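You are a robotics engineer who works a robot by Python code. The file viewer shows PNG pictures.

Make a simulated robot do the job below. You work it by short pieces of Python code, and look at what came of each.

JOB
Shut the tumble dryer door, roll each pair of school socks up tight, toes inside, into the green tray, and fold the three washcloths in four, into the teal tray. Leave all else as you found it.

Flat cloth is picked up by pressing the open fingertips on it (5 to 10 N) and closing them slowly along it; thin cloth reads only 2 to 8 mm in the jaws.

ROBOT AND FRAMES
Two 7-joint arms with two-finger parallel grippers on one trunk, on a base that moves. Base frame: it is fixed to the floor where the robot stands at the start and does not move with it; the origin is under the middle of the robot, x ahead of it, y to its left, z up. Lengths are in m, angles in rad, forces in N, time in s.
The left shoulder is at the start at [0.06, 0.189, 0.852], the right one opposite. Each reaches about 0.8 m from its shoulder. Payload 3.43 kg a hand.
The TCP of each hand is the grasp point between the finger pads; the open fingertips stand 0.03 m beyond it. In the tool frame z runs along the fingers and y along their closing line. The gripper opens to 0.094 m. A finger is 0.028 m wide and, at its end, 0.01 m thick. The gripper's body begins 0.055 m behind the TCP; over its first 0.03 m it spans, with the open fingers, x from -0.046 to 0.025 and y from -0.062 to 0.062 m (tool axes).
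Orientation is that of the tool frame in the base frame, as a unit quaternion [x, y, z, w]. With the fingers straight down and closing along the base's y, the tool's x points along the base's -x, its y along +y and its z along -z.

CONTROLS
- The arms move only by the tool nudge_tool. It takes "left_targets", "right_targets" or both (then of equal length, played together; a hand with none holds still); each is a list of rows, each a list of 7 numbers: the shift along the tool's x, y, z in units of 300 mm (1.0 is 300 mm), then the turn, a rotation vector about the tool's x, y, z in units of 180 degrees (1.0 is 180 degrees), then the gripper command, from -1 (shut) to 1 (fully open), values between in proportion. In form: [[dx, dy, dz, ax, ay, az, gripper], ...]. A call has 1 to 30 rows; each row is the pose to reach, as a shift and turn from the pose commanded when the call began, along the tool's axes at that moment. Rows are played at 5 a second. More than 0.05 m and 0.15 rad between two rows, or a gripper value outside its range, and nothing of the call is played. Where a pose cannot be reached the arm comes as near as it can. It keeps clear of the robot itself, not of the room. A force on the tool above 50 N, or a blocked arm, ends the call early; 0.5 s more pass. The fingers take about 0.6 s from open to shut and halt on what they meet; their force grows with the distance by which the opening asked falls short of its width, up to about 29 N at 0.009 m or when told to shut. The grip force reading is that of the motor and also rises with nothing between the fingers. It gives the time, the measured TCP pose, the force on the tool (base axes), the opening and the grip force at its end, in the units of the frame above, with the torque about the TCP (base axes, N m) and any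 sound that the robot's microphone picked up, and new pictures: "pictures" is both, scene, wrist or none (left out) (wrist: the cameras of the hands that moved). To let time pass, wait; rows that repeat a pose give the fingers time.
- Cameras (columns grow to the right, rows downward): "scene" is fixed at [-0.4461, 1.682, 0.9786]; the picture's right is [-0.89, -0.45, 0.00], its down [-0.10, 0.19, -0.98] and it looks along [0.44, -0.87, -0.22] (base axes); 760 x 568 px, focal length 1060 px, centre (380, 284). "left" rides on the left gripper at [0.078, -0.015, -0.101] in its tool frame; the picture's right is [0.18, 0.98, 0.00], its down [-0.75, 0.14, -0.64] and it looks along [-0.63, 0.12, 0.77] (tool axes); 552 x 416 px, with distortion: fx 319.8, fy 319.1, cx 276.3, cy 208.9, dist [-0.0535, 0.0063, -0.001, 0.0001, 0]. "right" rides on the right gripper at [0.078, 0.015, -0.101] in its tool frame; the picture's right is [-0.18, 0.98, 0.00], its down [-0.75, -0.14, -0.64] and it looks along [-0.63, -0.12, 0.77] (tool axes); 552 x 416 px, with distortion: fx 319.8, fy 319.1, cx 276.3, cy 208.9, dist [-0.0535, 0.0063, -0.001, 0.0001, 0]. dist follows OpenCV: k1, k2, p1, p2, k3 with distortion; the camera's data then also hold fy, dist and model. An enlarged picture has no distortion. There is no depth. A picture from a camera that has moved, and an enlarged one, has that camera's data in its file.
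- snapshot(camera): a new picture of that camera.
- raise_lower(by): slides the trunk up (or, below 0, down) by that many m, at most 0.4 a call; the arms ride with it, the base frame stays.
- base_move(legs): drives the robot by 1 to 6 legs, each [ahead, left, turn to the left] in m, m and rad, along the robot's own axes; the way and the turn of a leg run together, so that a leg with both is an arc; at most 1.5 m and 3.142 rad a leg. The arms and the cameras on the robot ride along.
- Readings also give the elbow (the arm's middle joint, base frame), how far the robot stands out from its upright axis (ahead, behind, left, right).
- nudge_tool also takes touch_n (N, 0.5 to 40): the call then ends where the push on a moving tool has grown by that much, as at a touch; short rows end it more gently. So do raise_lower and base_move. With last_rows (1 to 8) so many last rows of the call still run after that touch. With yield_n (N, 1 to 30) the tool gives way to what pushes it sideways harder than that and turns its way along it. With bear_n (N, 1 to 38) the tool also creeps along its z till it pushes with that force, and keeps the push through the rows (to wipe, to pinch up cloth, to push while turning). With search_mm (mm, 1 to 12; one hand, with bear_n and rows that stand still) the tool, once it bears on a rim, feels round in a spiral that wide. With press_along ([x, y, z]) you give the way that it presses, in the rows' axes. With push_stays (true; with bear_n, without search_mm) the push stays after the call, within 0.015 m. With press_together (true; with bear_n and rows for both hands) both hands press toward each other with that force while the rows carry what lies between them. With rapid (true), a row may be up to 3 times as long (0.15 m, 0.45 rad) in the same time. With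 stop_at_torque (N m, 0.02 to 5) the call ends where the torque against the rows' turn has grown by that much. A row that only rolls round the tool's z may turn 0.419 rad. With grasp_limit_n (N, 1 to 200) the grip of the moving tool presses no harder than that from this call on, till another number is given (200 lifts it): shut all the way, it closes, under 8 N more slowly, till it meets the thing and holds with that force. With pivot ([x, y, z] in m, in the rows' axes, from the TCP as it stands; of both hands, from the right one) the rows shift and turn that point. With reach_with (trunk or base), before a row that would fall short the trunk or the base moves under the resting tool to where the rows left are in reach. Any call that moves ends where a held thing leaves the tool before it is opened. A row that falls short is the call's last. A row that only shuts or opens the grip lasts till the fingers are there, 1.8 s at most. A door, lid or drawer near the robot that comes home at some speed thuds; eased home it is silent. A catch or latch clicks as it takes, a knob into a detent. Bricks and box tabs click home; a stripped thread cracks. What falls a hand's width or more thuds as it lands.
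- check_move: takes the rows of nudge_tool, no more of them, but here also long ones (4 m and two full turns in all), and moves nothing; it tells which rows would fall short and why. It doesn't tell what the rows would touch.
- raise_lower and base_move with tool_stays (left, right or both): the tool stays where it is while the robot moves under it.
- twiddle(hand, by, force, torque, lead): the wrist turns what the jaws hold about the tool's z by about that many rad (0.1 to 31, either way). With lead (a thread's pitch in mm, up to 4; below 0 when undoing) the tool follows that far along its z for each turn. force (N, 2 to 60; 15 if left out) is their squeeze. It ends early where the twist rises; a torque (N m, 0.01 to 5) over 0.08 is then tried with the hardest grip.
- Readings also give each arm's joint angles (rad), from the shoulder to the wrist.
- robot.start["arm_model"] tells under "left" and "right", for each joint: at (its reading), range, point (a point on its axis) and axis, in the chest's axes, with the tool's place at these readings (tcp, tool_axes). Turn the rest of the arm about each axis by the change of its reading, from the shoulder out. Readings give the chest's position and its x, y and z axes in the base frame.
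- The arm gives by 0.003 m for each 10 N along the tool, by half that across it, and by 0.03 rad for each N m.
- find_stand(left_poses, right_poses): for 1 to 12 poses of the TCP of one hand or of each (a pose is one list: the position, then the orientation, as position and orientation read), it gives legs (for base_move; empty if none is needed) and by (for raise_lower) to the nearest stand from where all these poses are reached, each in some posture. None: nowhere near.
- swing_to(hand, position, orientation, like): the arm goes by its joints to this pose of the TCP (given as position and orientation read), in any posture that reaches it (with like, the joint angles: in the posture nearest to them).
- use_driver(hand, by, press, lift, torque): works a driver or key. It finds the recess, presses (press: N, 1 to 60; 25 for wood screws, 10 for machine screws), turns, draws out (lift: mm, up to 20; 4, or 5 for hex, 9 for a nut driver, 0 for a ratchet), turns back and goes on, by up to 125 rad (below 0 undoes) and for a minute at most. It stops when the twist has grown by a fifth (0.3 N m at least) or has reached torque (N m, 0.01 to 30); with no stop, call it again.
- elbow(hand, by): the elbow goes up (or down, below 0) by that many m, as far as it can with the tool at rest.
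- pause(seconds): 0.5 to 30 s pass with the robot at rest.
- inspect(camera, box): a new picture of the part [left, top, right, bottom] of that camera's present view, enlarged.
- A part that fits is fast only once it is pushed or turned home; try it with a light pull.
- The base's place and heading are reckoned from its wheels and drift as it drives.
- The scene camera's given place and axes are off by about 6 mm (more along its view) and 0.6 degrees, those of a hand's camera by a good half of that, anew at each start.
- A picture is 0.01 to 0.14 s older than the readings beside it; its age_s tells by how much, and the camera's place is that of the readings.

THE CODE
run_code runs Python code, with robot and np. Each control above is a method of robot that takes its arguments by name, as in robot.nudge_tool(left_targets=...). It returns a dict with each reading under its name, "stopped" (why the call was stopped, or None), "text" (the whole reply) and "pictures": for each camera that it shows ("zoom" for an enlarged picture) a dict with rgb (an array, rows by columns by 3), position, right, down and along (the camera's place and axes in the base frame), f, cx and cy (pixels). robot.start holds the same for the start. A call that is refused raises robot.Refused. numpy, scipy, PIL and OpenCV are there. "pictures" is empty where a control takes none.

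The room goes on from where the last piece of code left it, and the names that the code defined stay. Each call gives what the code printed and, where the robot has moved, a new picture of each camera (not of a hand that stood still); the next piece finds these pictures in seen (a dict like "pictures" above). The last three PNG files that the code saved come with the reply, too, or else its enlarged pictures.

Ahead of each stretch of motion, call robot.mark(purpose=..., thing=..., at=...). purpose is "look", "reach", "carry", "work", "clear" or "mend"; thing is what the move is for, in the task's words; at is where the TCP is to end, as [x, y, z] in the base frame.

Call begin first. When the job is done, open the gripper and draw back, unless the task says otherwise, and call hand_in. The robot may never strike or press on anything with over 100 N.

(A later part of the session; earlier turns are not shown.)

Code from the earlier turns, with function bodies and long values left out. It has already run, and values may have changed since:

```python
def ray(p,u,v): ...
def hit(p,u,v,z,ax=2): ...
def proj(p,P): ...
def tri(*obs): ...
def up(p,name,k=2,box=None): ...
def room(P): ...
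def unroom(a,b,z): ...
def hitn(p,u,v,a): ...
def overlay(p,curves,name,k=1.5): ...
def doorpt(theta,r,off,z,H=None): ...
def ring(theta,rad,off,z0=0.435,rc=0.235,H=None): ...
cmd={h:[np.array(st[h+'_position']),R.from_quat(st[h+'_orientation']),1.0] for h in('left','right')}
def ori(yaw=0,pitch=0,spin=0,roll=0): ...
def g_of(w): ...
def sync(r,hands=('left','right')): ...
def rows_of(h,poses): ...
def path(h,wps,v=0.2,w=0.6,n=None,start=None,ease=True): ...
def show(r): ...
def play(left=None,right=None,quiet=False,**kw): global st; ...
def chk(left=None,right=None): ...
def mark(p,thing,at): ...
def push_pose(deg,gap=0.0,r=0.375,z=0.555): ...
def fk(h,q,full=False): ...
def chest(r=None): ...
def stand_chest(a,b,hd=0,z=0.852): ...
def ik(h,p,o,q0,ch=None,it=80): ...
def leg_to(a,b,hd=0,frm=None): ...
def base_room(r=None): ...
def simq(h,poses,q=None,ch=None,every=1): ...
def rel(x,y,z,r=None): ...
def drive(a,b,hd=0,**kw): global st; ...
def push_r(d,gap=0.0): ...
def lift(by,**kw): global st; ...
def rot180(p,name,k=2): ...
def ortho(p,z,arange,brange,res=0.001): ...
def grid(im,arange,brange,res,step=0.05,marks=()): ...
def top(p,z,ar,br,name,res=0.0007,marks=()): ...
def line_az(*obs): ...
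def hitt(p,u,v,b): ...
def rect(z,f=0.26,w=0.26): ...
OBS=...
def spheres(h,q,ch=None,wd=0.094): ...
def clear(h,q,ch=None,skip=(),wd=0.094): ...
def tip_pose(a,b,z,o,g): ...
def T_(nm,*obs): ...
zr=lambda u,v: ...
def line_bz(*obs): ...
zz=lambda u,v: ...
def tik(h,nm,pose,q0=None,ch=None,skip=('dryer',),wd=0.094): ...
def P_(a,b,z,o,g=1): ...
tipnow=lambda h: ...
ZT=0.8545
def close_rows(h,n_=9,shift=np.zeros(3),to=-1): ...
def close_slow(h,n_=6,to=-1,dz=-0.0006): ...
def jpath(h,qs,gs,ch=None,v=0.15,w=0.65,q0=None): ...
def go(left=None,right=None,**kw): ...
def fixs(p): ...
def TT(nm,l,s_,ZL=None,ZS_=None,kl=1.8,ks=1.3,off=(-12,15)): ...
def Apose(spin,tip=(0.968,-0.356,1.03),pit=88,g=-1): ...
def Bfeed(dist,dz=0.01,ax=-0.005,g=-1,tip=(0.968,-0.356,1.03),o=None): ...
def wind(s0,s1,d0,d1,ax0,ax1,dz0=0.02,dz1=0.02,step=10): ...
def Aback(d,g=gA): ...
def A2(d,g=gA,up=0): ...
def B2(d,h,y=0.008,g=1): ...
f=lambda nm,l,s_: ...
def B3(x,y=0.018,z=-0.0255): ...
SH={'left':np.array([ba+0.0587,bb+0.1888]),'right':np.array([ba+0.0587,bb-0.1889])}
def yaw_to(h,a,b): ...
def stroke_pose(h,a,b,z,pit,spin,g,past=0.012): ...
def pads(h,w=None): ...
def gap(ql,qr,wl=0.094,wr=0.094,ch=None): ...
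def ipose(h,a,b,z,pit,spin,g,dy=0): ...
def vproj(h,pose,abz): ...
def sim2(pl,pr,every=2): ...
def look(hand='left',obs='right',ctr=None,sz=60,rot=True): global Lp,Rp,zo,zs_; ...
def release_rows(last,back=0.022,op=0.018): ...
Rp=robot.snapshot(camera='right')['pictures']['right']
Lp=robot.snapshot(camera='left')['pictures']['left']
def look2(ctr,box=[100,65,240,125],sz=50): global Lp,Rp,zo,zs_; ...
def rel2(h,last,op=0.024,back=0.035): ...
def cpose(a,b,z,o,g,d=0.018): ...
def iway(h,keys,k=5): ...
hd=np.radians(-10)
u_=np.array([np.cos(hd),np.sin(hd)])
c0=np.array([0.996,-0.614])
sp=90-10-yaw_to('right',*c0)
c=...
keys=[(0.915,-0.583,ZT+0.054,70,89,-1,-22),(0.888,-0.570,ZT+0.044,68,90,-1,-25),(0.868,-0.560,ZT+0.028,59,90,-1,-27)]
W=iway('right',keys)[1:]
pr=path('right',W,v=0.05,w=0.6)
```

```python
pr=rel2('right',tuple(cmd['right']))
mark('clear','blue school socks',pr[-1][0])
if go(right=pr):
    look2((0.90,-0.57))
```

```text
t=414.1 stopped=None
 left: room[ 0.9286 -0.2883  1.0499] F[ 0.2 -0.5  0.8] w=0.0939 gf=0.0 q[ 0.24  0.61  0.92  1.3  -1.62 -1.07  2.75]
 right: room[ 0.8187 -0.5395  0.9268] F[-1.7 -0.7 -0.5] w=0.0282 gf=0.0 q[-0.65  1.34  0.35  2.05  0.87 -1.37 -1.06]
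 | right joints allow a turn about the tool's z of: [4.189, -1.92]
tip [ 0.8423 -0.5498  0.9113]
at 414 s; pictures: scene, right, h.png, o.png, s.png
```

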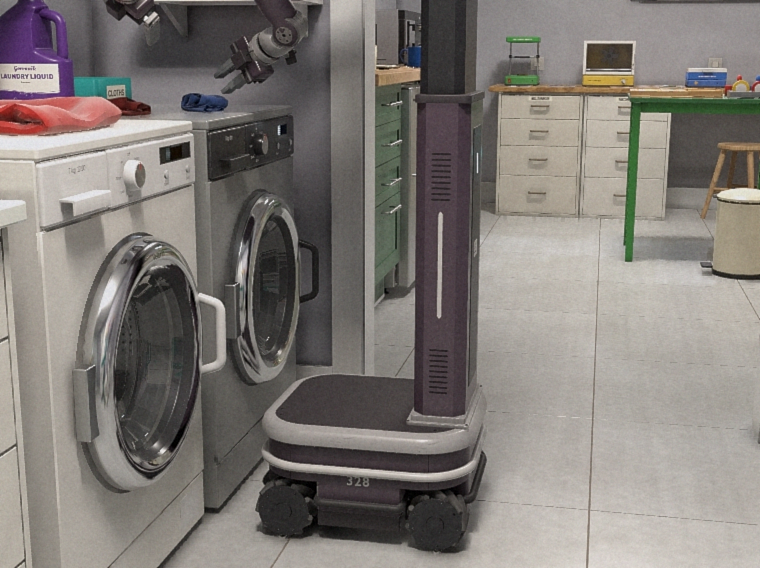

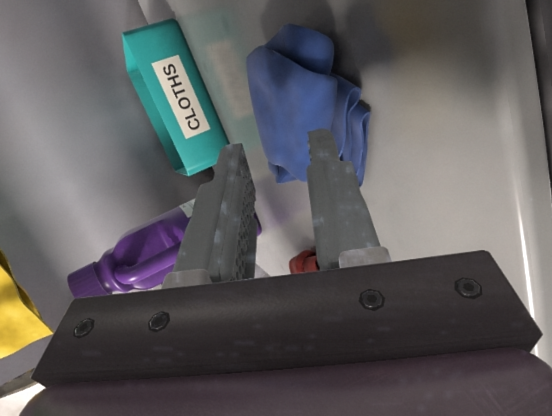

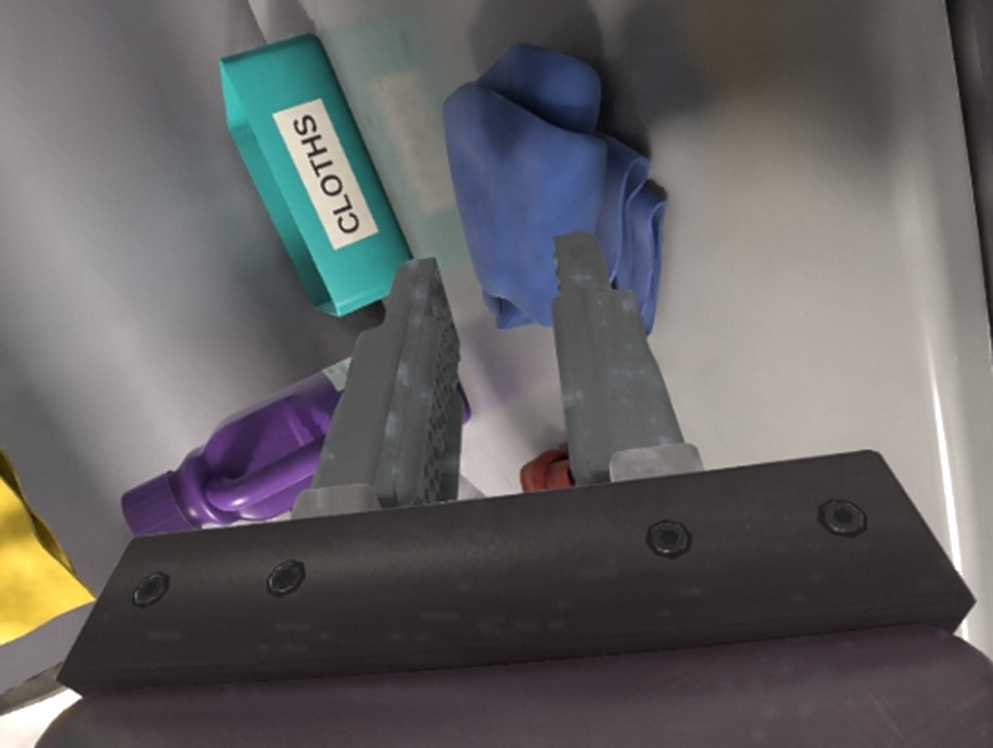

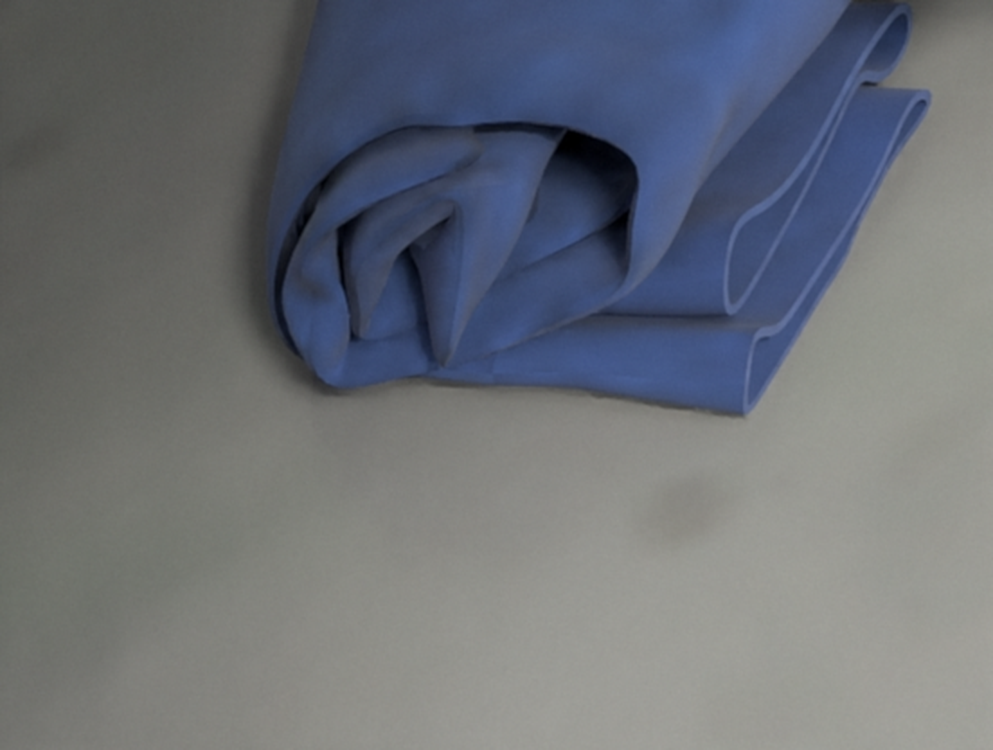

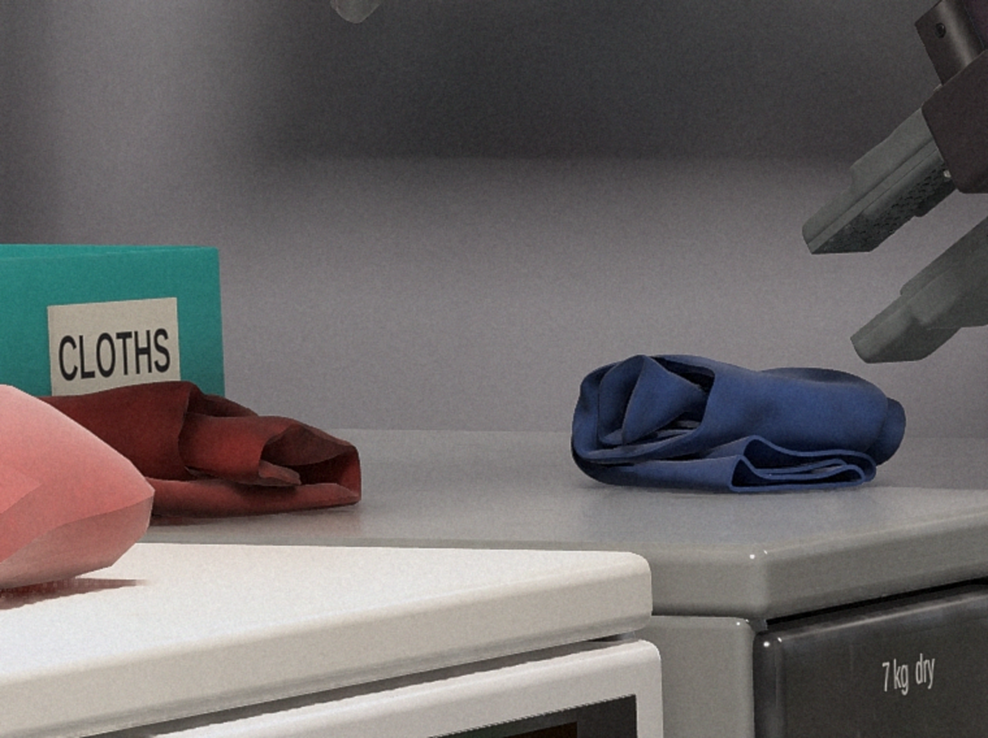

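```python
top(Rp,0.88,(0.82,0.98),(-0.67,-0.49),'t.png',res=0.00025)
top(Lp,0.88,(0.82,0.98),(-0.67,-0.49),'t2.png',res=0.00025)
print(OBS)
print(SH,chest()[0])
im=robot.snapshot(camera='left')['pictures']['left'];up(im,'h.png',1.8)
```

```text
{'shelf': ((0.715, 1.165), (-1.0, -0.755), (1.1, 1.175)), 'wall': ((0.57, 1.5), (-1.1, -0.94), (0, 2.2)), 'rail': ((1.125, 1.19), (-0.71, 0.2), (1.145, 1.295)), 'upshelf': ((1.2, 1.46), (-0.9, 0.4), (1.435, 1.6)), 'bottle': ((1.155, 1.34), (-0.48, -0.385), (0.85, 1.14)), 'teal': ((1.138, 1.35), (-0.725, -0.53), (0.85, 0.925)), 'dryer': ((0.775, 1.4), (-0.885, -0.275), (0, 0.85)), 'washer': ((0.79, 1.4), (-0.245, 0.37), (0, 0.85)), 'towel': ((0.88, 1.28), (-0.08, 0.32), (0.85, 0.9))}
{'left': array([ 0.5059, -0.206 ]), 'right': array([ 0.5059, -0.5837])} [ 0.5373 -0.2614  1.293 ]
at 414 s; pictures: t.png, t2.png, h.png
```

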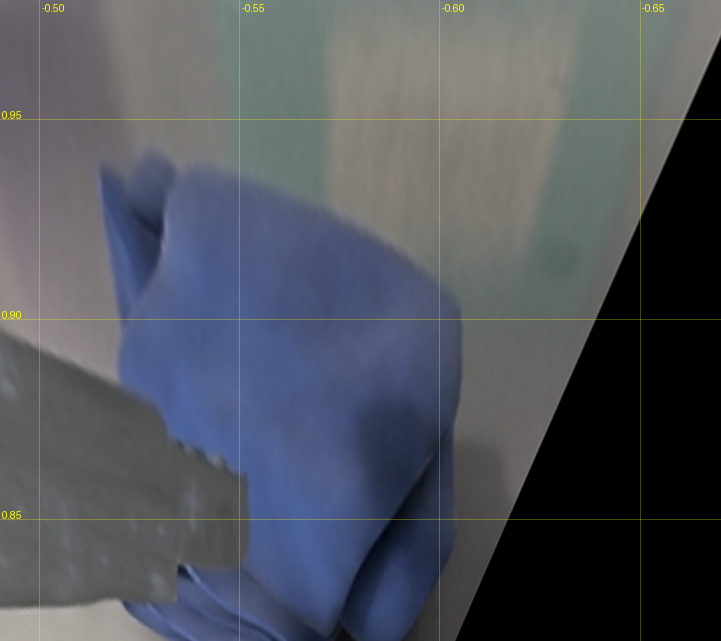

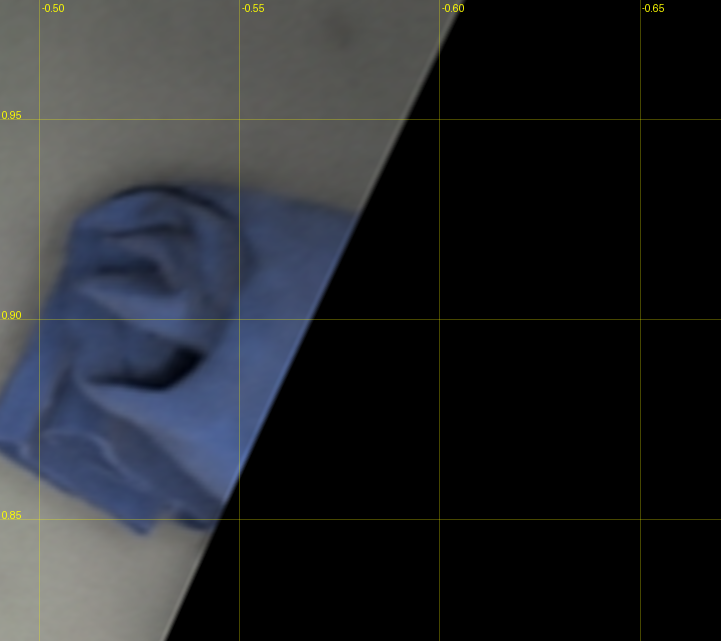

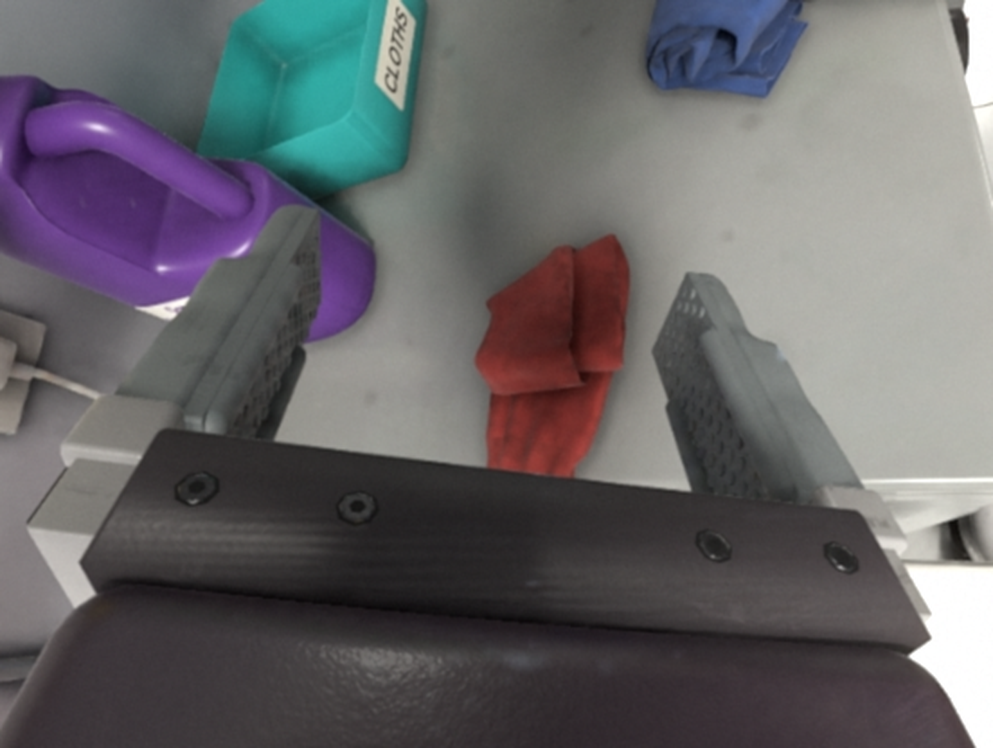

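```python
sp=90-25-yaw_to('right',0.888,-0.563)
keys=[(0.8423,-0.5498,0.9113,59,90,g_of(0.03),-27),(0.86,-0.555,0.925,44,80,0.2,-10),(0.875,-0.56,0.925,24,66,0.6,0),(0.888,-0.563,0.912,0,sp,g_of(0.085),0)]
W=iway('right',keys)[1:]
pr=path('right',W,v=0.12,w=0.7)
simq('right',pr,every=2)
mark('reach','blue school socks',W[-1][0])
if go(right=pr):
    look2((0.90,-0.57))
    top(Rp,0.88,(0.82,0.98),(-0.67,-0.49),'t.png',res=0.00025)
```

```text
0 [-0.56  1.31  0.37  2.09  0.72 -1.43 -1.07] 0.0001
2 [-0.33  1.2   0.36  2.19  0.37 -1.42 -1.18] 0.0001
4 [-0.12  1.07  0.25  2.25  0.08 -1.07 -1.23] 0.0001
6 [-0.06  1.01  0.11  2.19 -0.   -0.55 -1.14] 0.0001
8 [-0.05  1.05  0.01  2.05 -0.01 -0.13 -1.09] 0.0001
10 [-0.05  1.13 -0.05  1.9   0.01  0.17 -1.09] 0.0001
t=416.9 stopped=None
 left: room[ 0.9285 -0.2889  1.05  ] F[ 0.1 -0.4  0.7] w=0.0939 gf=0.0 q[ 0.24  0.61  0.92  1.3  -1.62 -1.07  2.75]
 right: room[ 0.8878 -0.5639  0.9424] F[ 0.  -0.3  0.4] w=0.0843 gf=0.0 q[-0.05  1.1  -0.02  1.89 -0.02  0.17 -1.06]
 | right joints allow a turn about the tool's z of: [4.014, -1.92]
tip [ 0.8878 -0.564   0.9124]
at 417 s; pictures: scene, right, o.png, s.png, t.png
```

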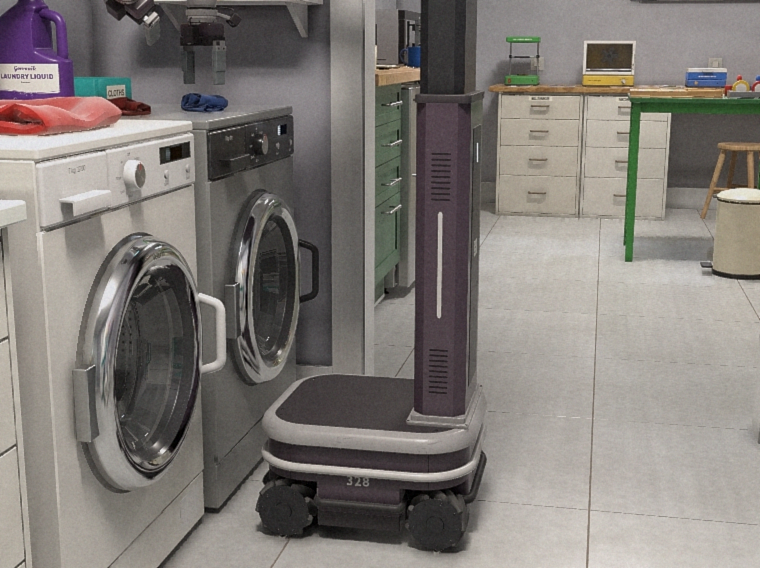

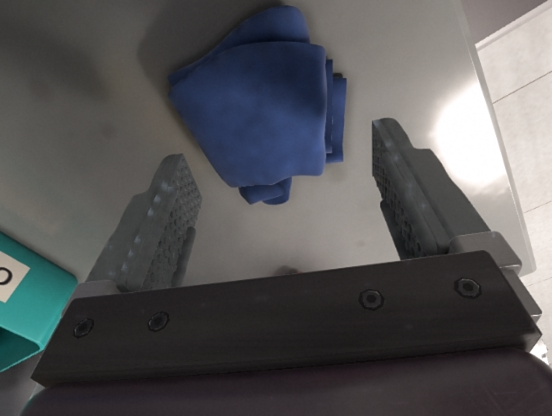

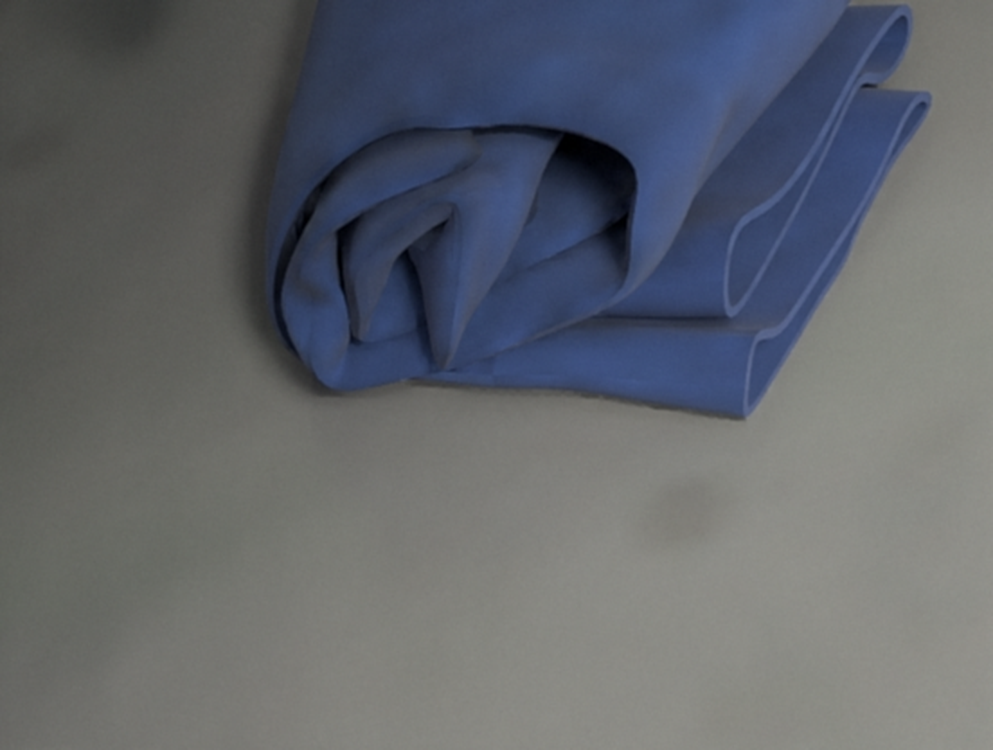

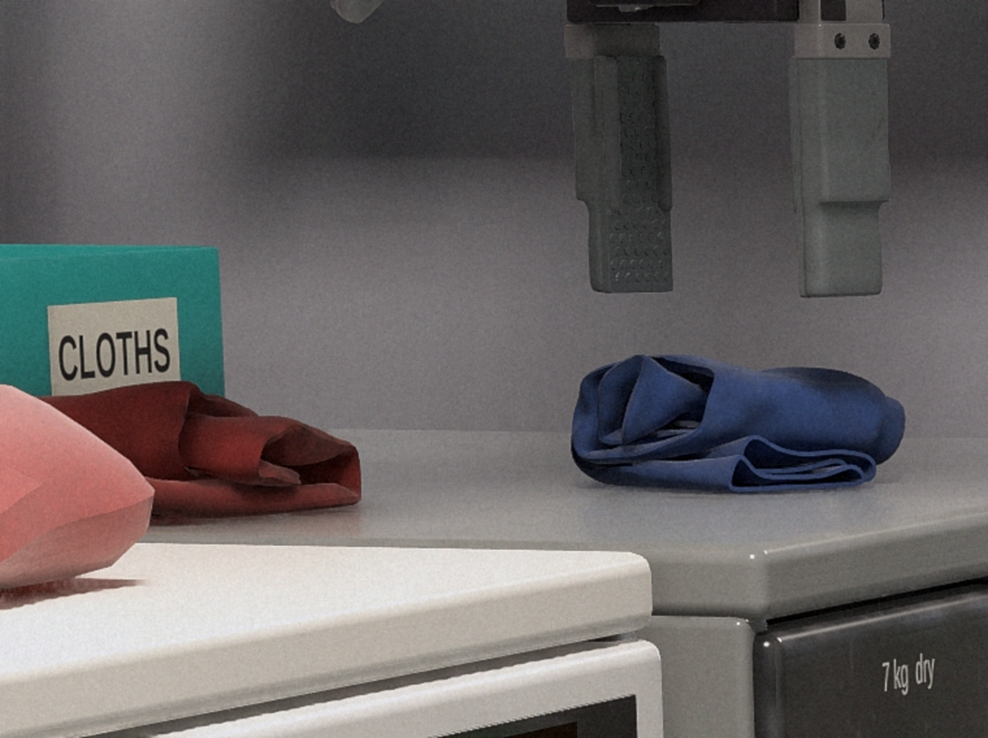

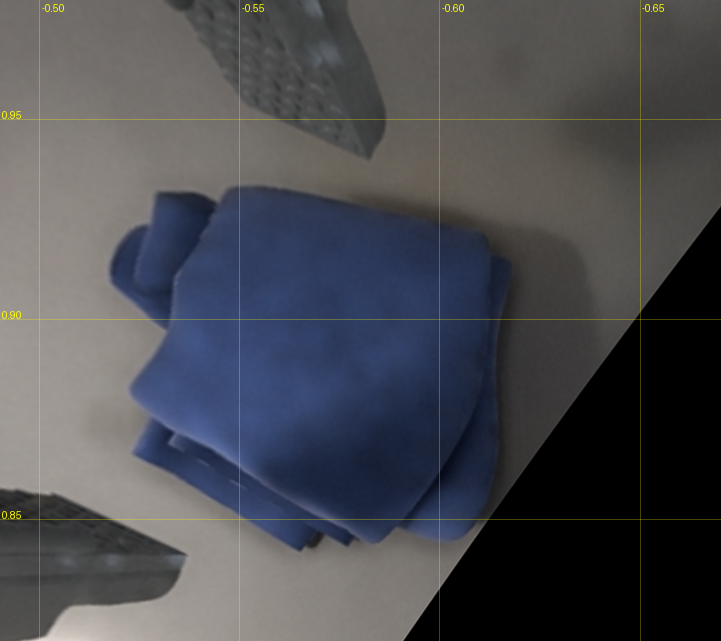

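```python
hd=np.radians(-20);u_=np.array([np.cos(hd),np.sin(hd)])
c0=np.array([0.894,-0.567]);sp=90-20-yaw_to('right',*c0)
mark('reach','blue school socks',ipose('right',*c0,ZT+0.009,-5,sp,0)[0])
pr=path('right',[ipose('right',c0[0],c0[1],ZT+0.035,-4,sp,g_of(0.082)),ipose('right',*c0,ZT+0.009,-5,sp,g_of(0.08))],v=0.07)
for w_ in (0.07,0.06,0.05,0.04,0.031,0.023):
    c=c0-u_*(0.08-w_)*0.4;pr.append(ipose('right',*c,ZT+0.009,-5,sp,g_of(w_)))
pr+=[pr[-1]]
go(right=pr)
c1=c
look2((0.89,-0.56))
```

```text
t=419.3 stopped=None
 left: room[ 0.9285 -0.2888  1.0499] F[ 0.2 -0.3  0.8] w=0.0939 gf=0.1 q[ 0.24  0.61  0.92  1.3  -1.62 -1.07  2.75]
 right: room[ 0.8755 -0.5601  0.8929] F[ 0.9 -0.2  1.9] w=0.0237 gf=2.7 q[-0.06  1.25  0.    1.76 -0.02  0.22 -1.16]
 | right joints allow a turn about the tool's z of: [4.189, -1.745]
tip [ 0.8729 -0.5604  0.863 ]
at 419 s; pictures: scene, right, h.png, o.png, s.png
```

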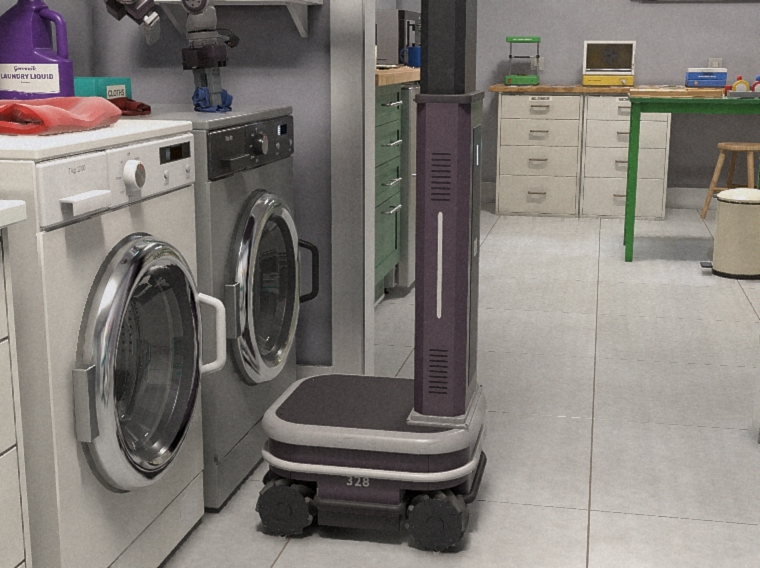

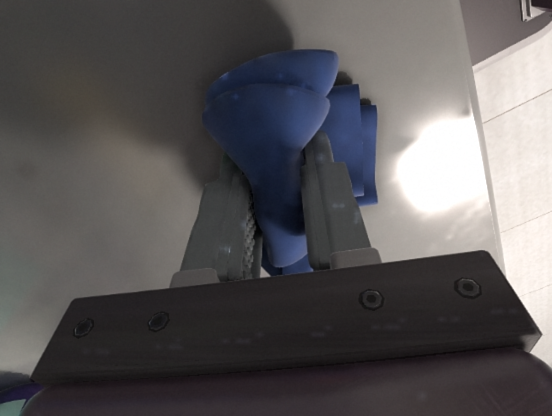

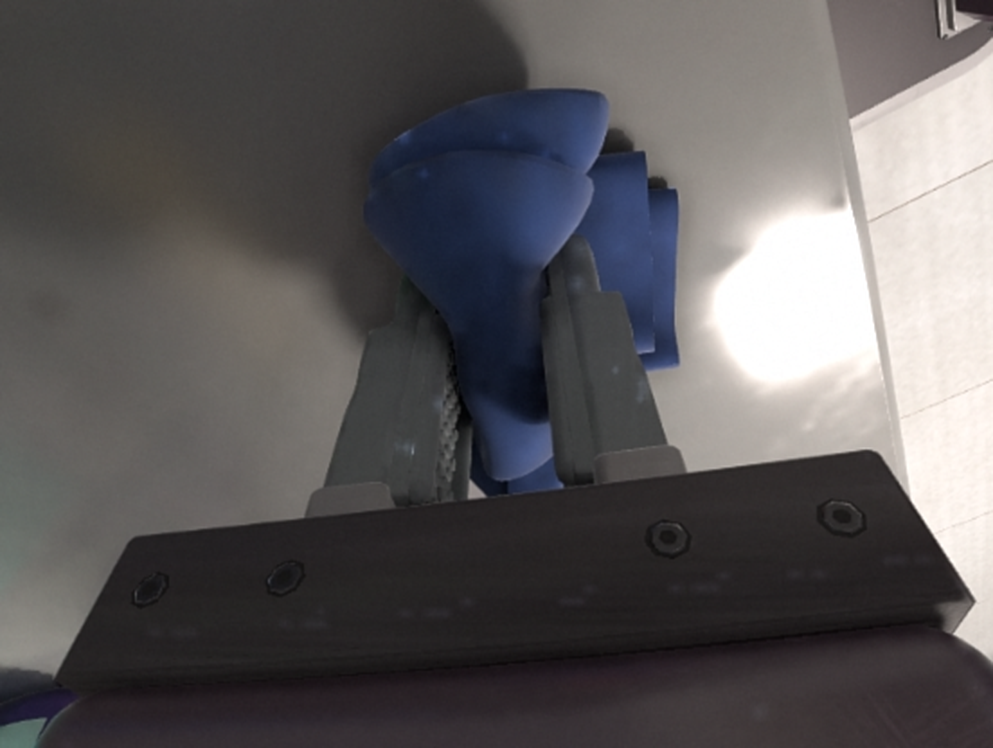

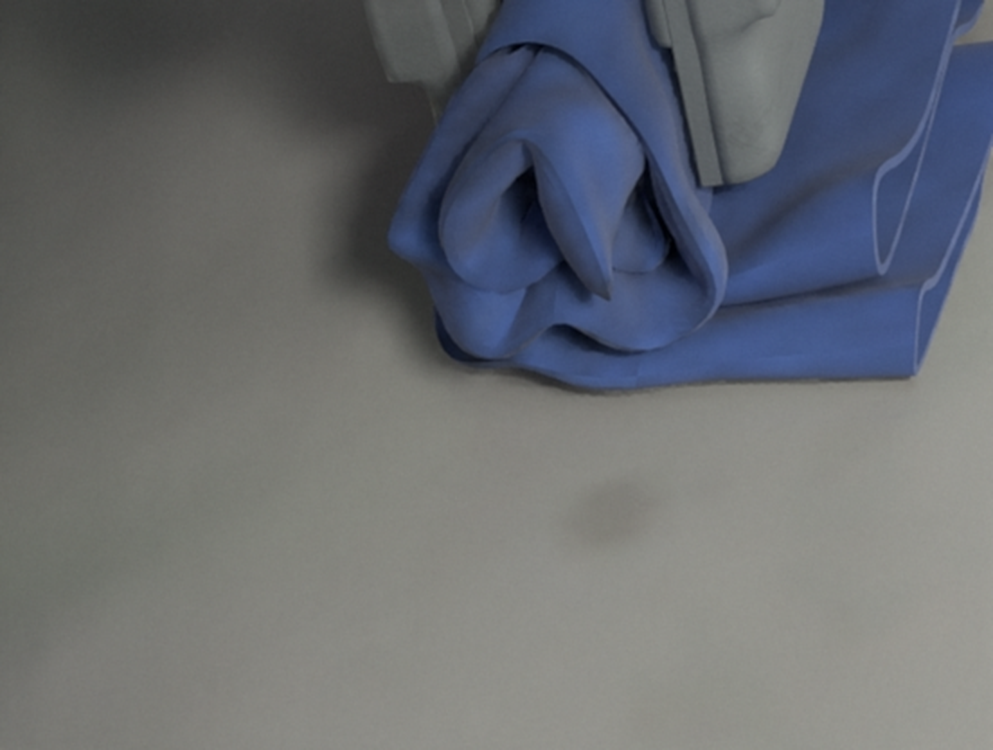

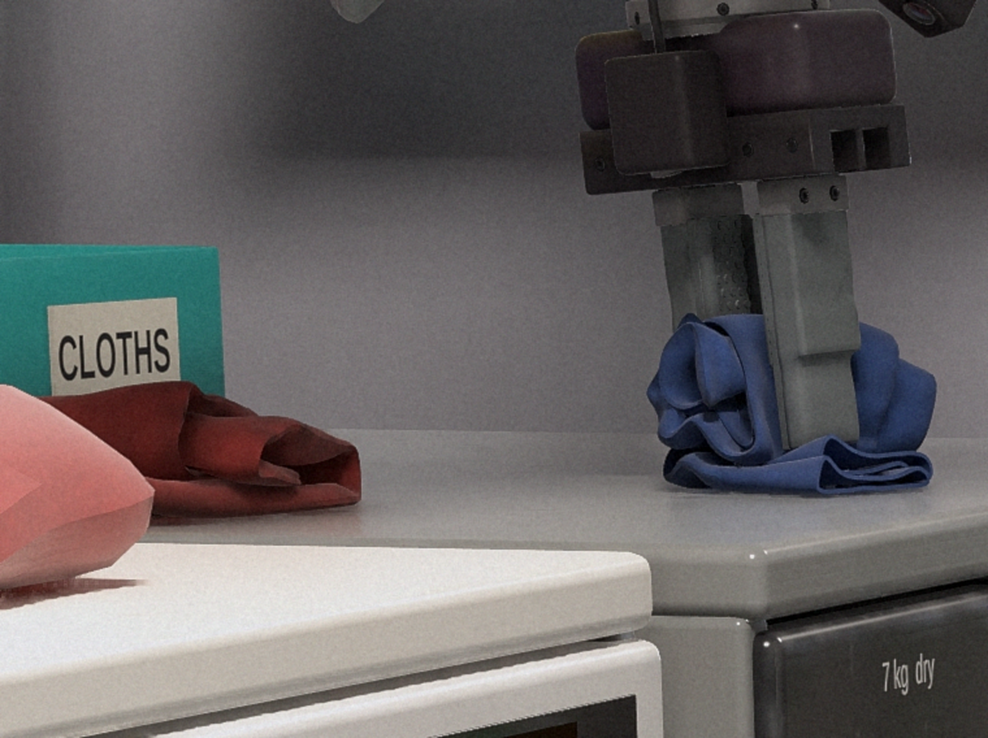

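```python
gq=cmd['right'][2]
keys=[(0.873,-0.56,ZT+0.009,-5,sp,gq,0),(0.89,-0.562,0.93,8,72,gq,0),(0.93,-0.575,1.06,32,82,gq,0),(0.965,-0.62,1.21,48,90,gq,0),(0.975,-0.72,1.265,48,90,gq,0),(0.965,-0.83,1.25,48,90,gq,0)]
W=iway('right',keys)[1:]
pr=path('right',W,v=0.17,w=0.6)
sim2(None,pr,2)
q=simq('right',pr,every=100)
for k_ in [(0.975,-0.84,1.19,50),(1.02,-0.865,1.157,56),(0.87,-0.865,1.157,56)]:
    tik('right',str(k_),ipose('right',*k_,90,gq),q0=q,wd=0.03)
```

```text
0 [ 0.24  0.61  0.92  1.3  -1.62 -1.07  2.75] 0 [-0.06  1.17  0.01  1.84 -0.    0.14 -1.2 ] 0.0 (0.198, 'fing', 'body') {} {}
2 [ 0.24  0.61  0.92  1.3  -1.62 -1.07  2.75] 0 [-0.05  1.02  0.03  2.   -0.02 -0.03 -1.23] 0.0 (0.203, 'fing', 'body') {} {}
4 [ 0.24  0.61  0.92  1.3  -1.62 -1.07  2.75] 0 [-0.04  0.86  0.05  2.14 -0.   -0.21 -1.32] 0.0 (0.214, 'fing', 'body') {} {}
6 [ 0.24  0.61  0.92  1.3  -1.62 -1.07  2.75] 0 [-0.02  0.69  0.05  2.28 -0.   -0.38 -1.41] 0.0 (0.235, 'fing', 'body') {} {}
8 [ 0.24  0.61  0.92  1.3  -1.62 -1.07  2.75] 0 [ 0.01  0.52  0.01  2.37 -0.   -0.44 -1.49] 0.0 (0.258, 'up1', 'up1') {} {}
10 [ 0.24  0.61  0.92  1.3  -1.62 -1.07  2.75] 0 [ 0.05  0.37 -0.05  2.41 -0.   -0.41 -1.55] 0.0 (0.258, 'up1', 'up1') {} {}
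12 [ 0.24  0.61  0.92  1.3  -1.62 -1.07  2.75] 0 [ 0.15  0.29 -0.13  2.36 -0.01 -0.22 -1.56] 0.0 (0.258, 'up1', 'up1') {} {}
14 [ 0.24  0.61  0.92  1.3  -1.62 -1.07  2.75] 0 [ 0.27  0.3  -0.17  2.28 -0.03 -0.1  -1.54] 0.0 (0.258, 'up1', 'up1') {} {}
16 [ 0.24  0.61  0.92  1.3  -1.62 -1.07  2.75] 0 [ 0.38  0.34 -0.18  2.22 -0.05 -0.08 -1.52] 0.0 (0.258, 'up1', 'up1') {} {}
18 [ 0.24  0.61  0.92  1.3  -1.62 -1.07  2.75] 0 [ 0.46  0.39 -0.18  2.18 -0.06 -0.09 -1.52] 0.0 (0.258, 'up1', 'up1') {} {'shelf': (0.044, 'fing')}
19 [ 0.24  0.61  0.92  1.3  -1.62 -1.07  2.75] 0 [ 0.5   0.42 -0.17  2.16 -0.06 -0.1  -1.52] 0.0 (0.258, 'up1', 'up1') {} {'shelf': (0.038, 'fing')}
0 [-0.06  1.17  0.01  1.84 -0.    0.14 -1.2 ] 0.0001
19 [ 0.5   0.42 -0.17  2.16 -0.06 -0.1  -1.52] 0.0001
(0.975, -0.84, 1.19, 50) [ 0.51  0.55 -0.1   2.15 -0.02 -0.34 -1.56] 0.0001 {'shelf': (0.0, 'fing')}
(1.02, -0.865, 1.157, 56) [ 0.51  0.75 -0.08  1.99 -0.01 -0.5  -1.56] 0.0001 {'shelf': (-0.017, 'body'), 'wall': (0.037, 'cam')}
(0.87, -0.865, 1.157, 56) [ 0.67  0.5   0.05  2.44 -0.01 -0.83 -1.57] 0.0 {'shelf': (-0.017, 'body')}
at 419 s; pictures: none, as the robot has not moved
```

```python
keys=[(0.873,-0.56,ZT+0.009,-5,sp,gq,0),(0.89,-0.562,0.93,10,72,gq,0),(0.93,-0.575,1.06,38,82,gq,0),(0.965,-0.62,1.21,55,90,gq,0),(0.975,-0.72,1.265,57,90,gq,0),(0.965,-0.83,1.245,55,90,gq,0)]
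W=iway('right',keys)[1:]
pr=path('right',W,v=0.17,w=0.6)
mark('carry','blue school socks',W[-1][0])
if go(right=pr):
    Rp=robot.snapshot(camera='right')['pictures']['right'];up(Rp,'h.png',1.8)
    top(Rp,1.127,(0.72,1.2),(-1.02,-0.72),'t.png',res=0.0006)
    top(Rp,1.165,(0.72,1.2),(-1.02,-0.72),'t2.png',res=0.0006)
```

```text
t=421.7 stopped=stopped in row 11 (right hand): the held thing left the tool; the commanded pose is now the measured one
 left: room[ 0.9278 -0.2891  1.0504] F[ 0.1 -0.3  0.7] w=0.0939 gf=0.1 q[ 0.24  0.61  0.92  1.3  -1.62 -1.07  2.75]
 right: room[ 0.922  -0.5873  1.1404] F[-1.5 -0.2 -0.9] w=0.0231 gf=1.8 q[ 0.01  0.48  0.11  2.4   0.   -0.66 -1.5 ]
 | right joints allow a turn about the tool's z of: [4.363, -1.396] | stopped in row 11 (right hand): the held thing left the tool; the commanded pose is now the measured one
at 422 s; pictures: scene, right, h.png, t.png, t2.png
```

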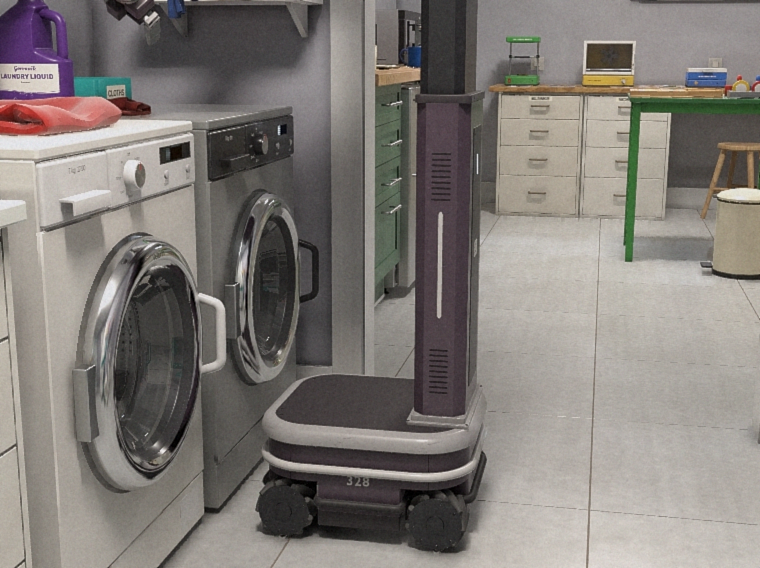

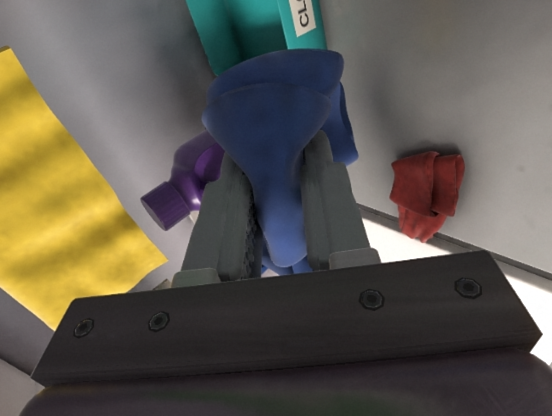

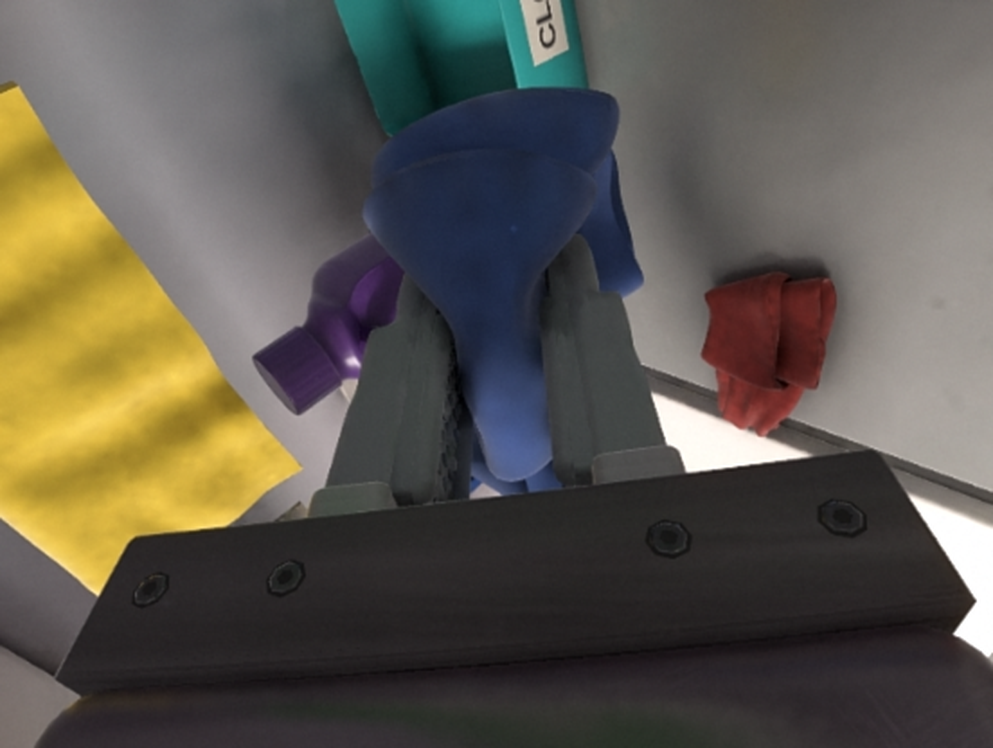

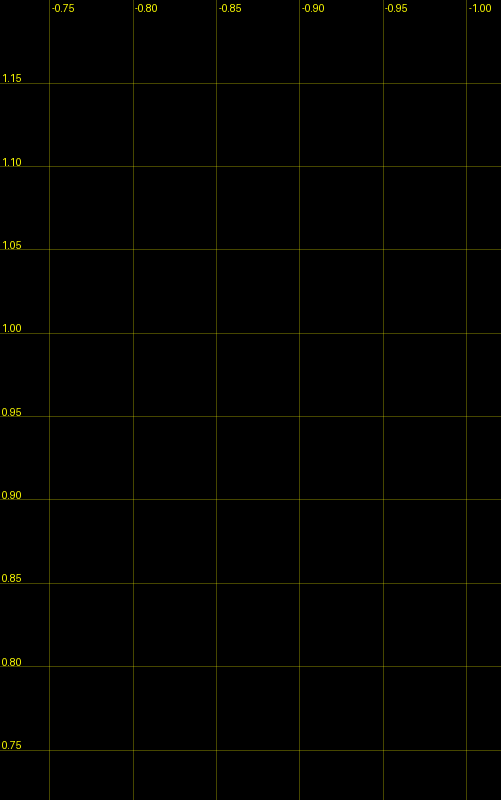

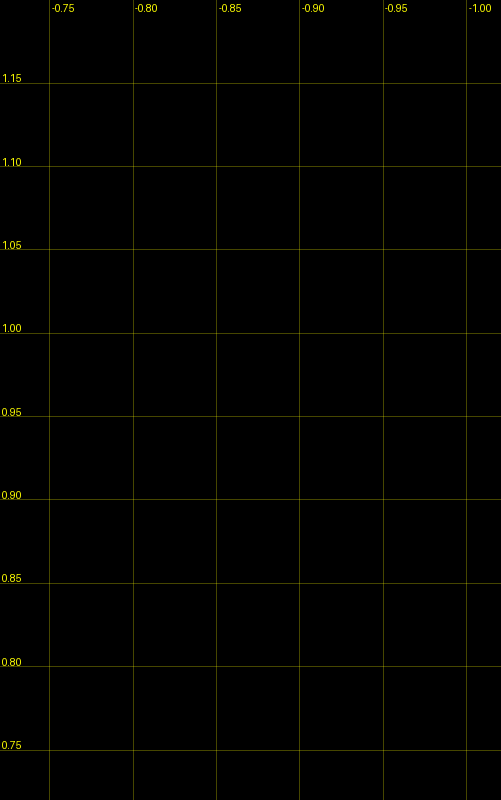

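```python
tp=tipnow('right');print(tp)
gq=g_of(0.019)
keys=[(tp[0],tp[1],tp[2],46,86,gq,0),(0.965,-0.62,1.21,55,90,gq,0),(0.975,-0.72,1.265,57,90,gq,0),(0.965,-0.83,1.245,55,90,gq,0)]
W=iway('right',keys)[1:]
p,o,_=cmd['right']
pr=path('right',W,v=0.15,w=0.6,start=(p,o,gq))
if go(right=pr):
    Rp=robot.snapshot(camera='right')['pictures']['right'];up(Rp,'h.png',1.8)
    top(Rp,1.127,(0.72,1.2),(-1.02,-0.72),'t.png',res=0.0006)
    top(Rp,1.165,(0.72,1.2),(-1.02,-0.72),'t2.png',res=0.0006)
```

```text
[ 0.9436 -0.5875  1.1196]
t=426.1 stopped=None
 left: room[ 0.9286 -0.2894  1.05  ] F[ 0.  -0.6  0.6] w=0.0939 gf=0.0 q[ 0.24  0.6   0.92  1.31 -1.62 -1.07  2.76]
 right: room[ 0.9441 -0.8182  1.2622] F[-1.6 -0.7 -0.8] w=0.0201 gf=2.5 q[ 0.5   0.34 -0.02  2.18 -0.02 -0.32 -1.55]
 | right joints allow a turn about the tool's z of: [4.538, -1.396]
at 426 s; pictures: scene, right, h.png, t.png, t2.png
```

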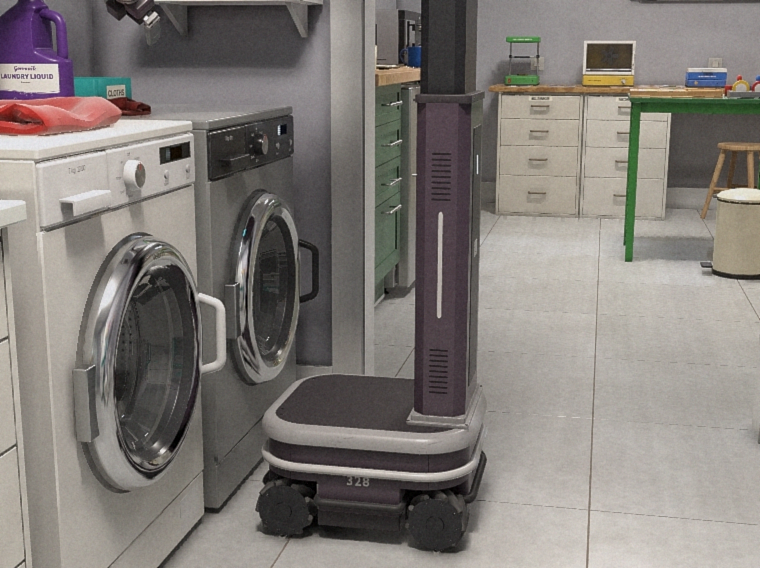

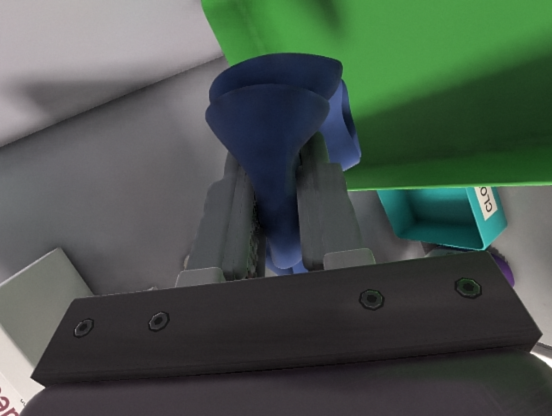

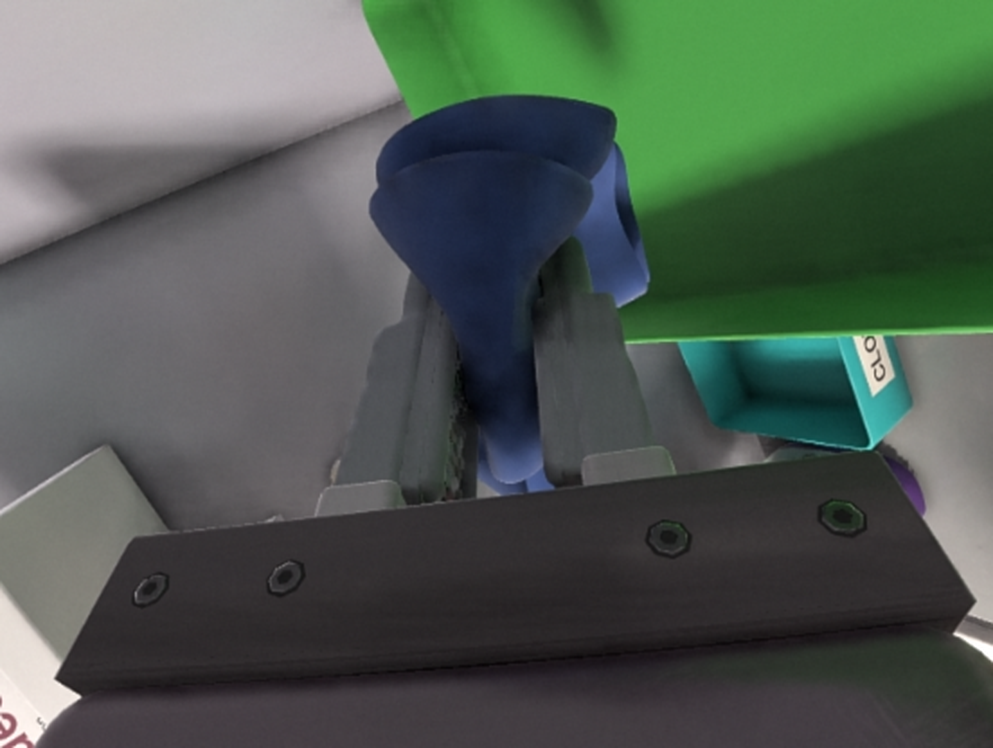

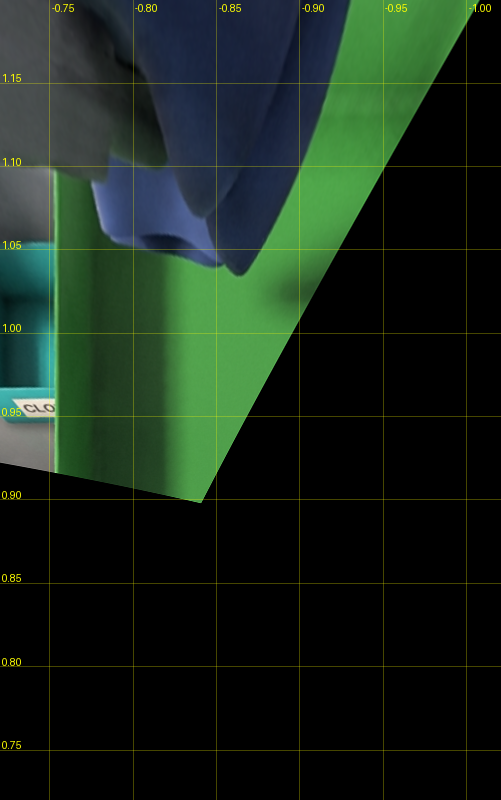

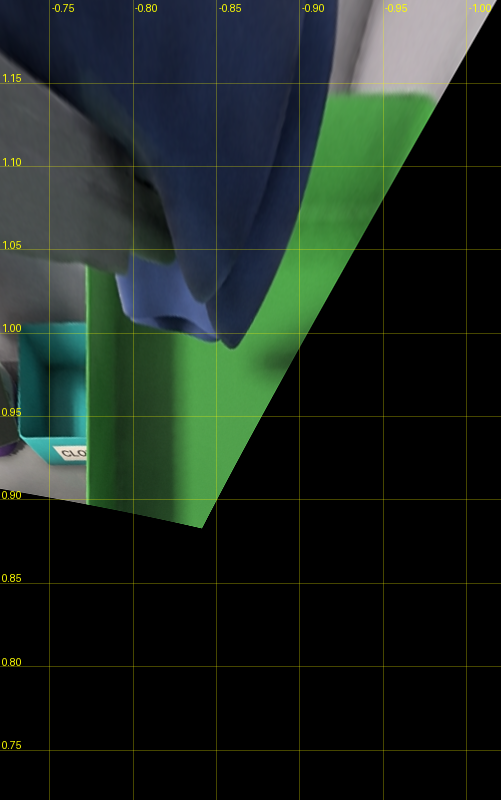

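```python
keys=[(0.965,-0.83,1.245,55,90,gq,0),(0.972,-0.842,1.205,55,90,gq,0),(0.995,-0.856,1.178,56,90,gq,0),(1.02,-0.87,1.167,57,90,gq,0)]
W=iway('right',keys)[1:]
pr=path('right',W,v=0.07,w=0.6)
mark('carry','blue school socks',ipose('right',1.035,-0.878,1.157,57,90,gq)[0])
if go(right=pr):
    pr=path('right',[ipose('right',1.035,-0.878,1.156,57,90,gq)],v=0.025)
    go(right=pr,touch_n=3)
    Rp=robot.snapshot(camera='right')['pictures']['right'];up(Rp,'h.png',1.8);print(tipnow('right'))
```

```text
t=428.7 stopped=None
 left: room[ 0.9286 -0.2897  1.05  ] F[ 0.1 -0.6  0.6] w=0.0939 gf=0.0 q[ 0.24  0.6   0.92  1.31 -1.62 -1.07  2.76]
 right: room[ 0.9975 -0.858   1.1828] F[-1.9 -0.7 -0.4] w=0.0201 gf=3.1 q[ 0.52  0.65  0.04  1.93 -0.03 -0.48 -1.55]
 | right joints allow a turn about the tool's z of: [4.538, -1.396]
t=430.0 stopped=None
 left: room[ 0.9287 -0.2897  1.0499] F[ 0.1 -0.5  0.5] w=0.0939 gf=0.0 q[ 0.24  0.6   0.92  1.31 -1.62 -1.07  2.76]
 right: room[ 1.0128 -0.8658  1.1716] F[-1.7 -0.5 -0.4] w=0.0201 gf=3.0 q[ 0.52  0.72  0.04  1.86 -0.02 -0.46 -1.55]
 | right joints allow a turn about the tool's z of: [4.538, -1.396]
[ 1.0348 -0.8778  1.1551]
at 430 s; pictures: scene, right, h.png
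```

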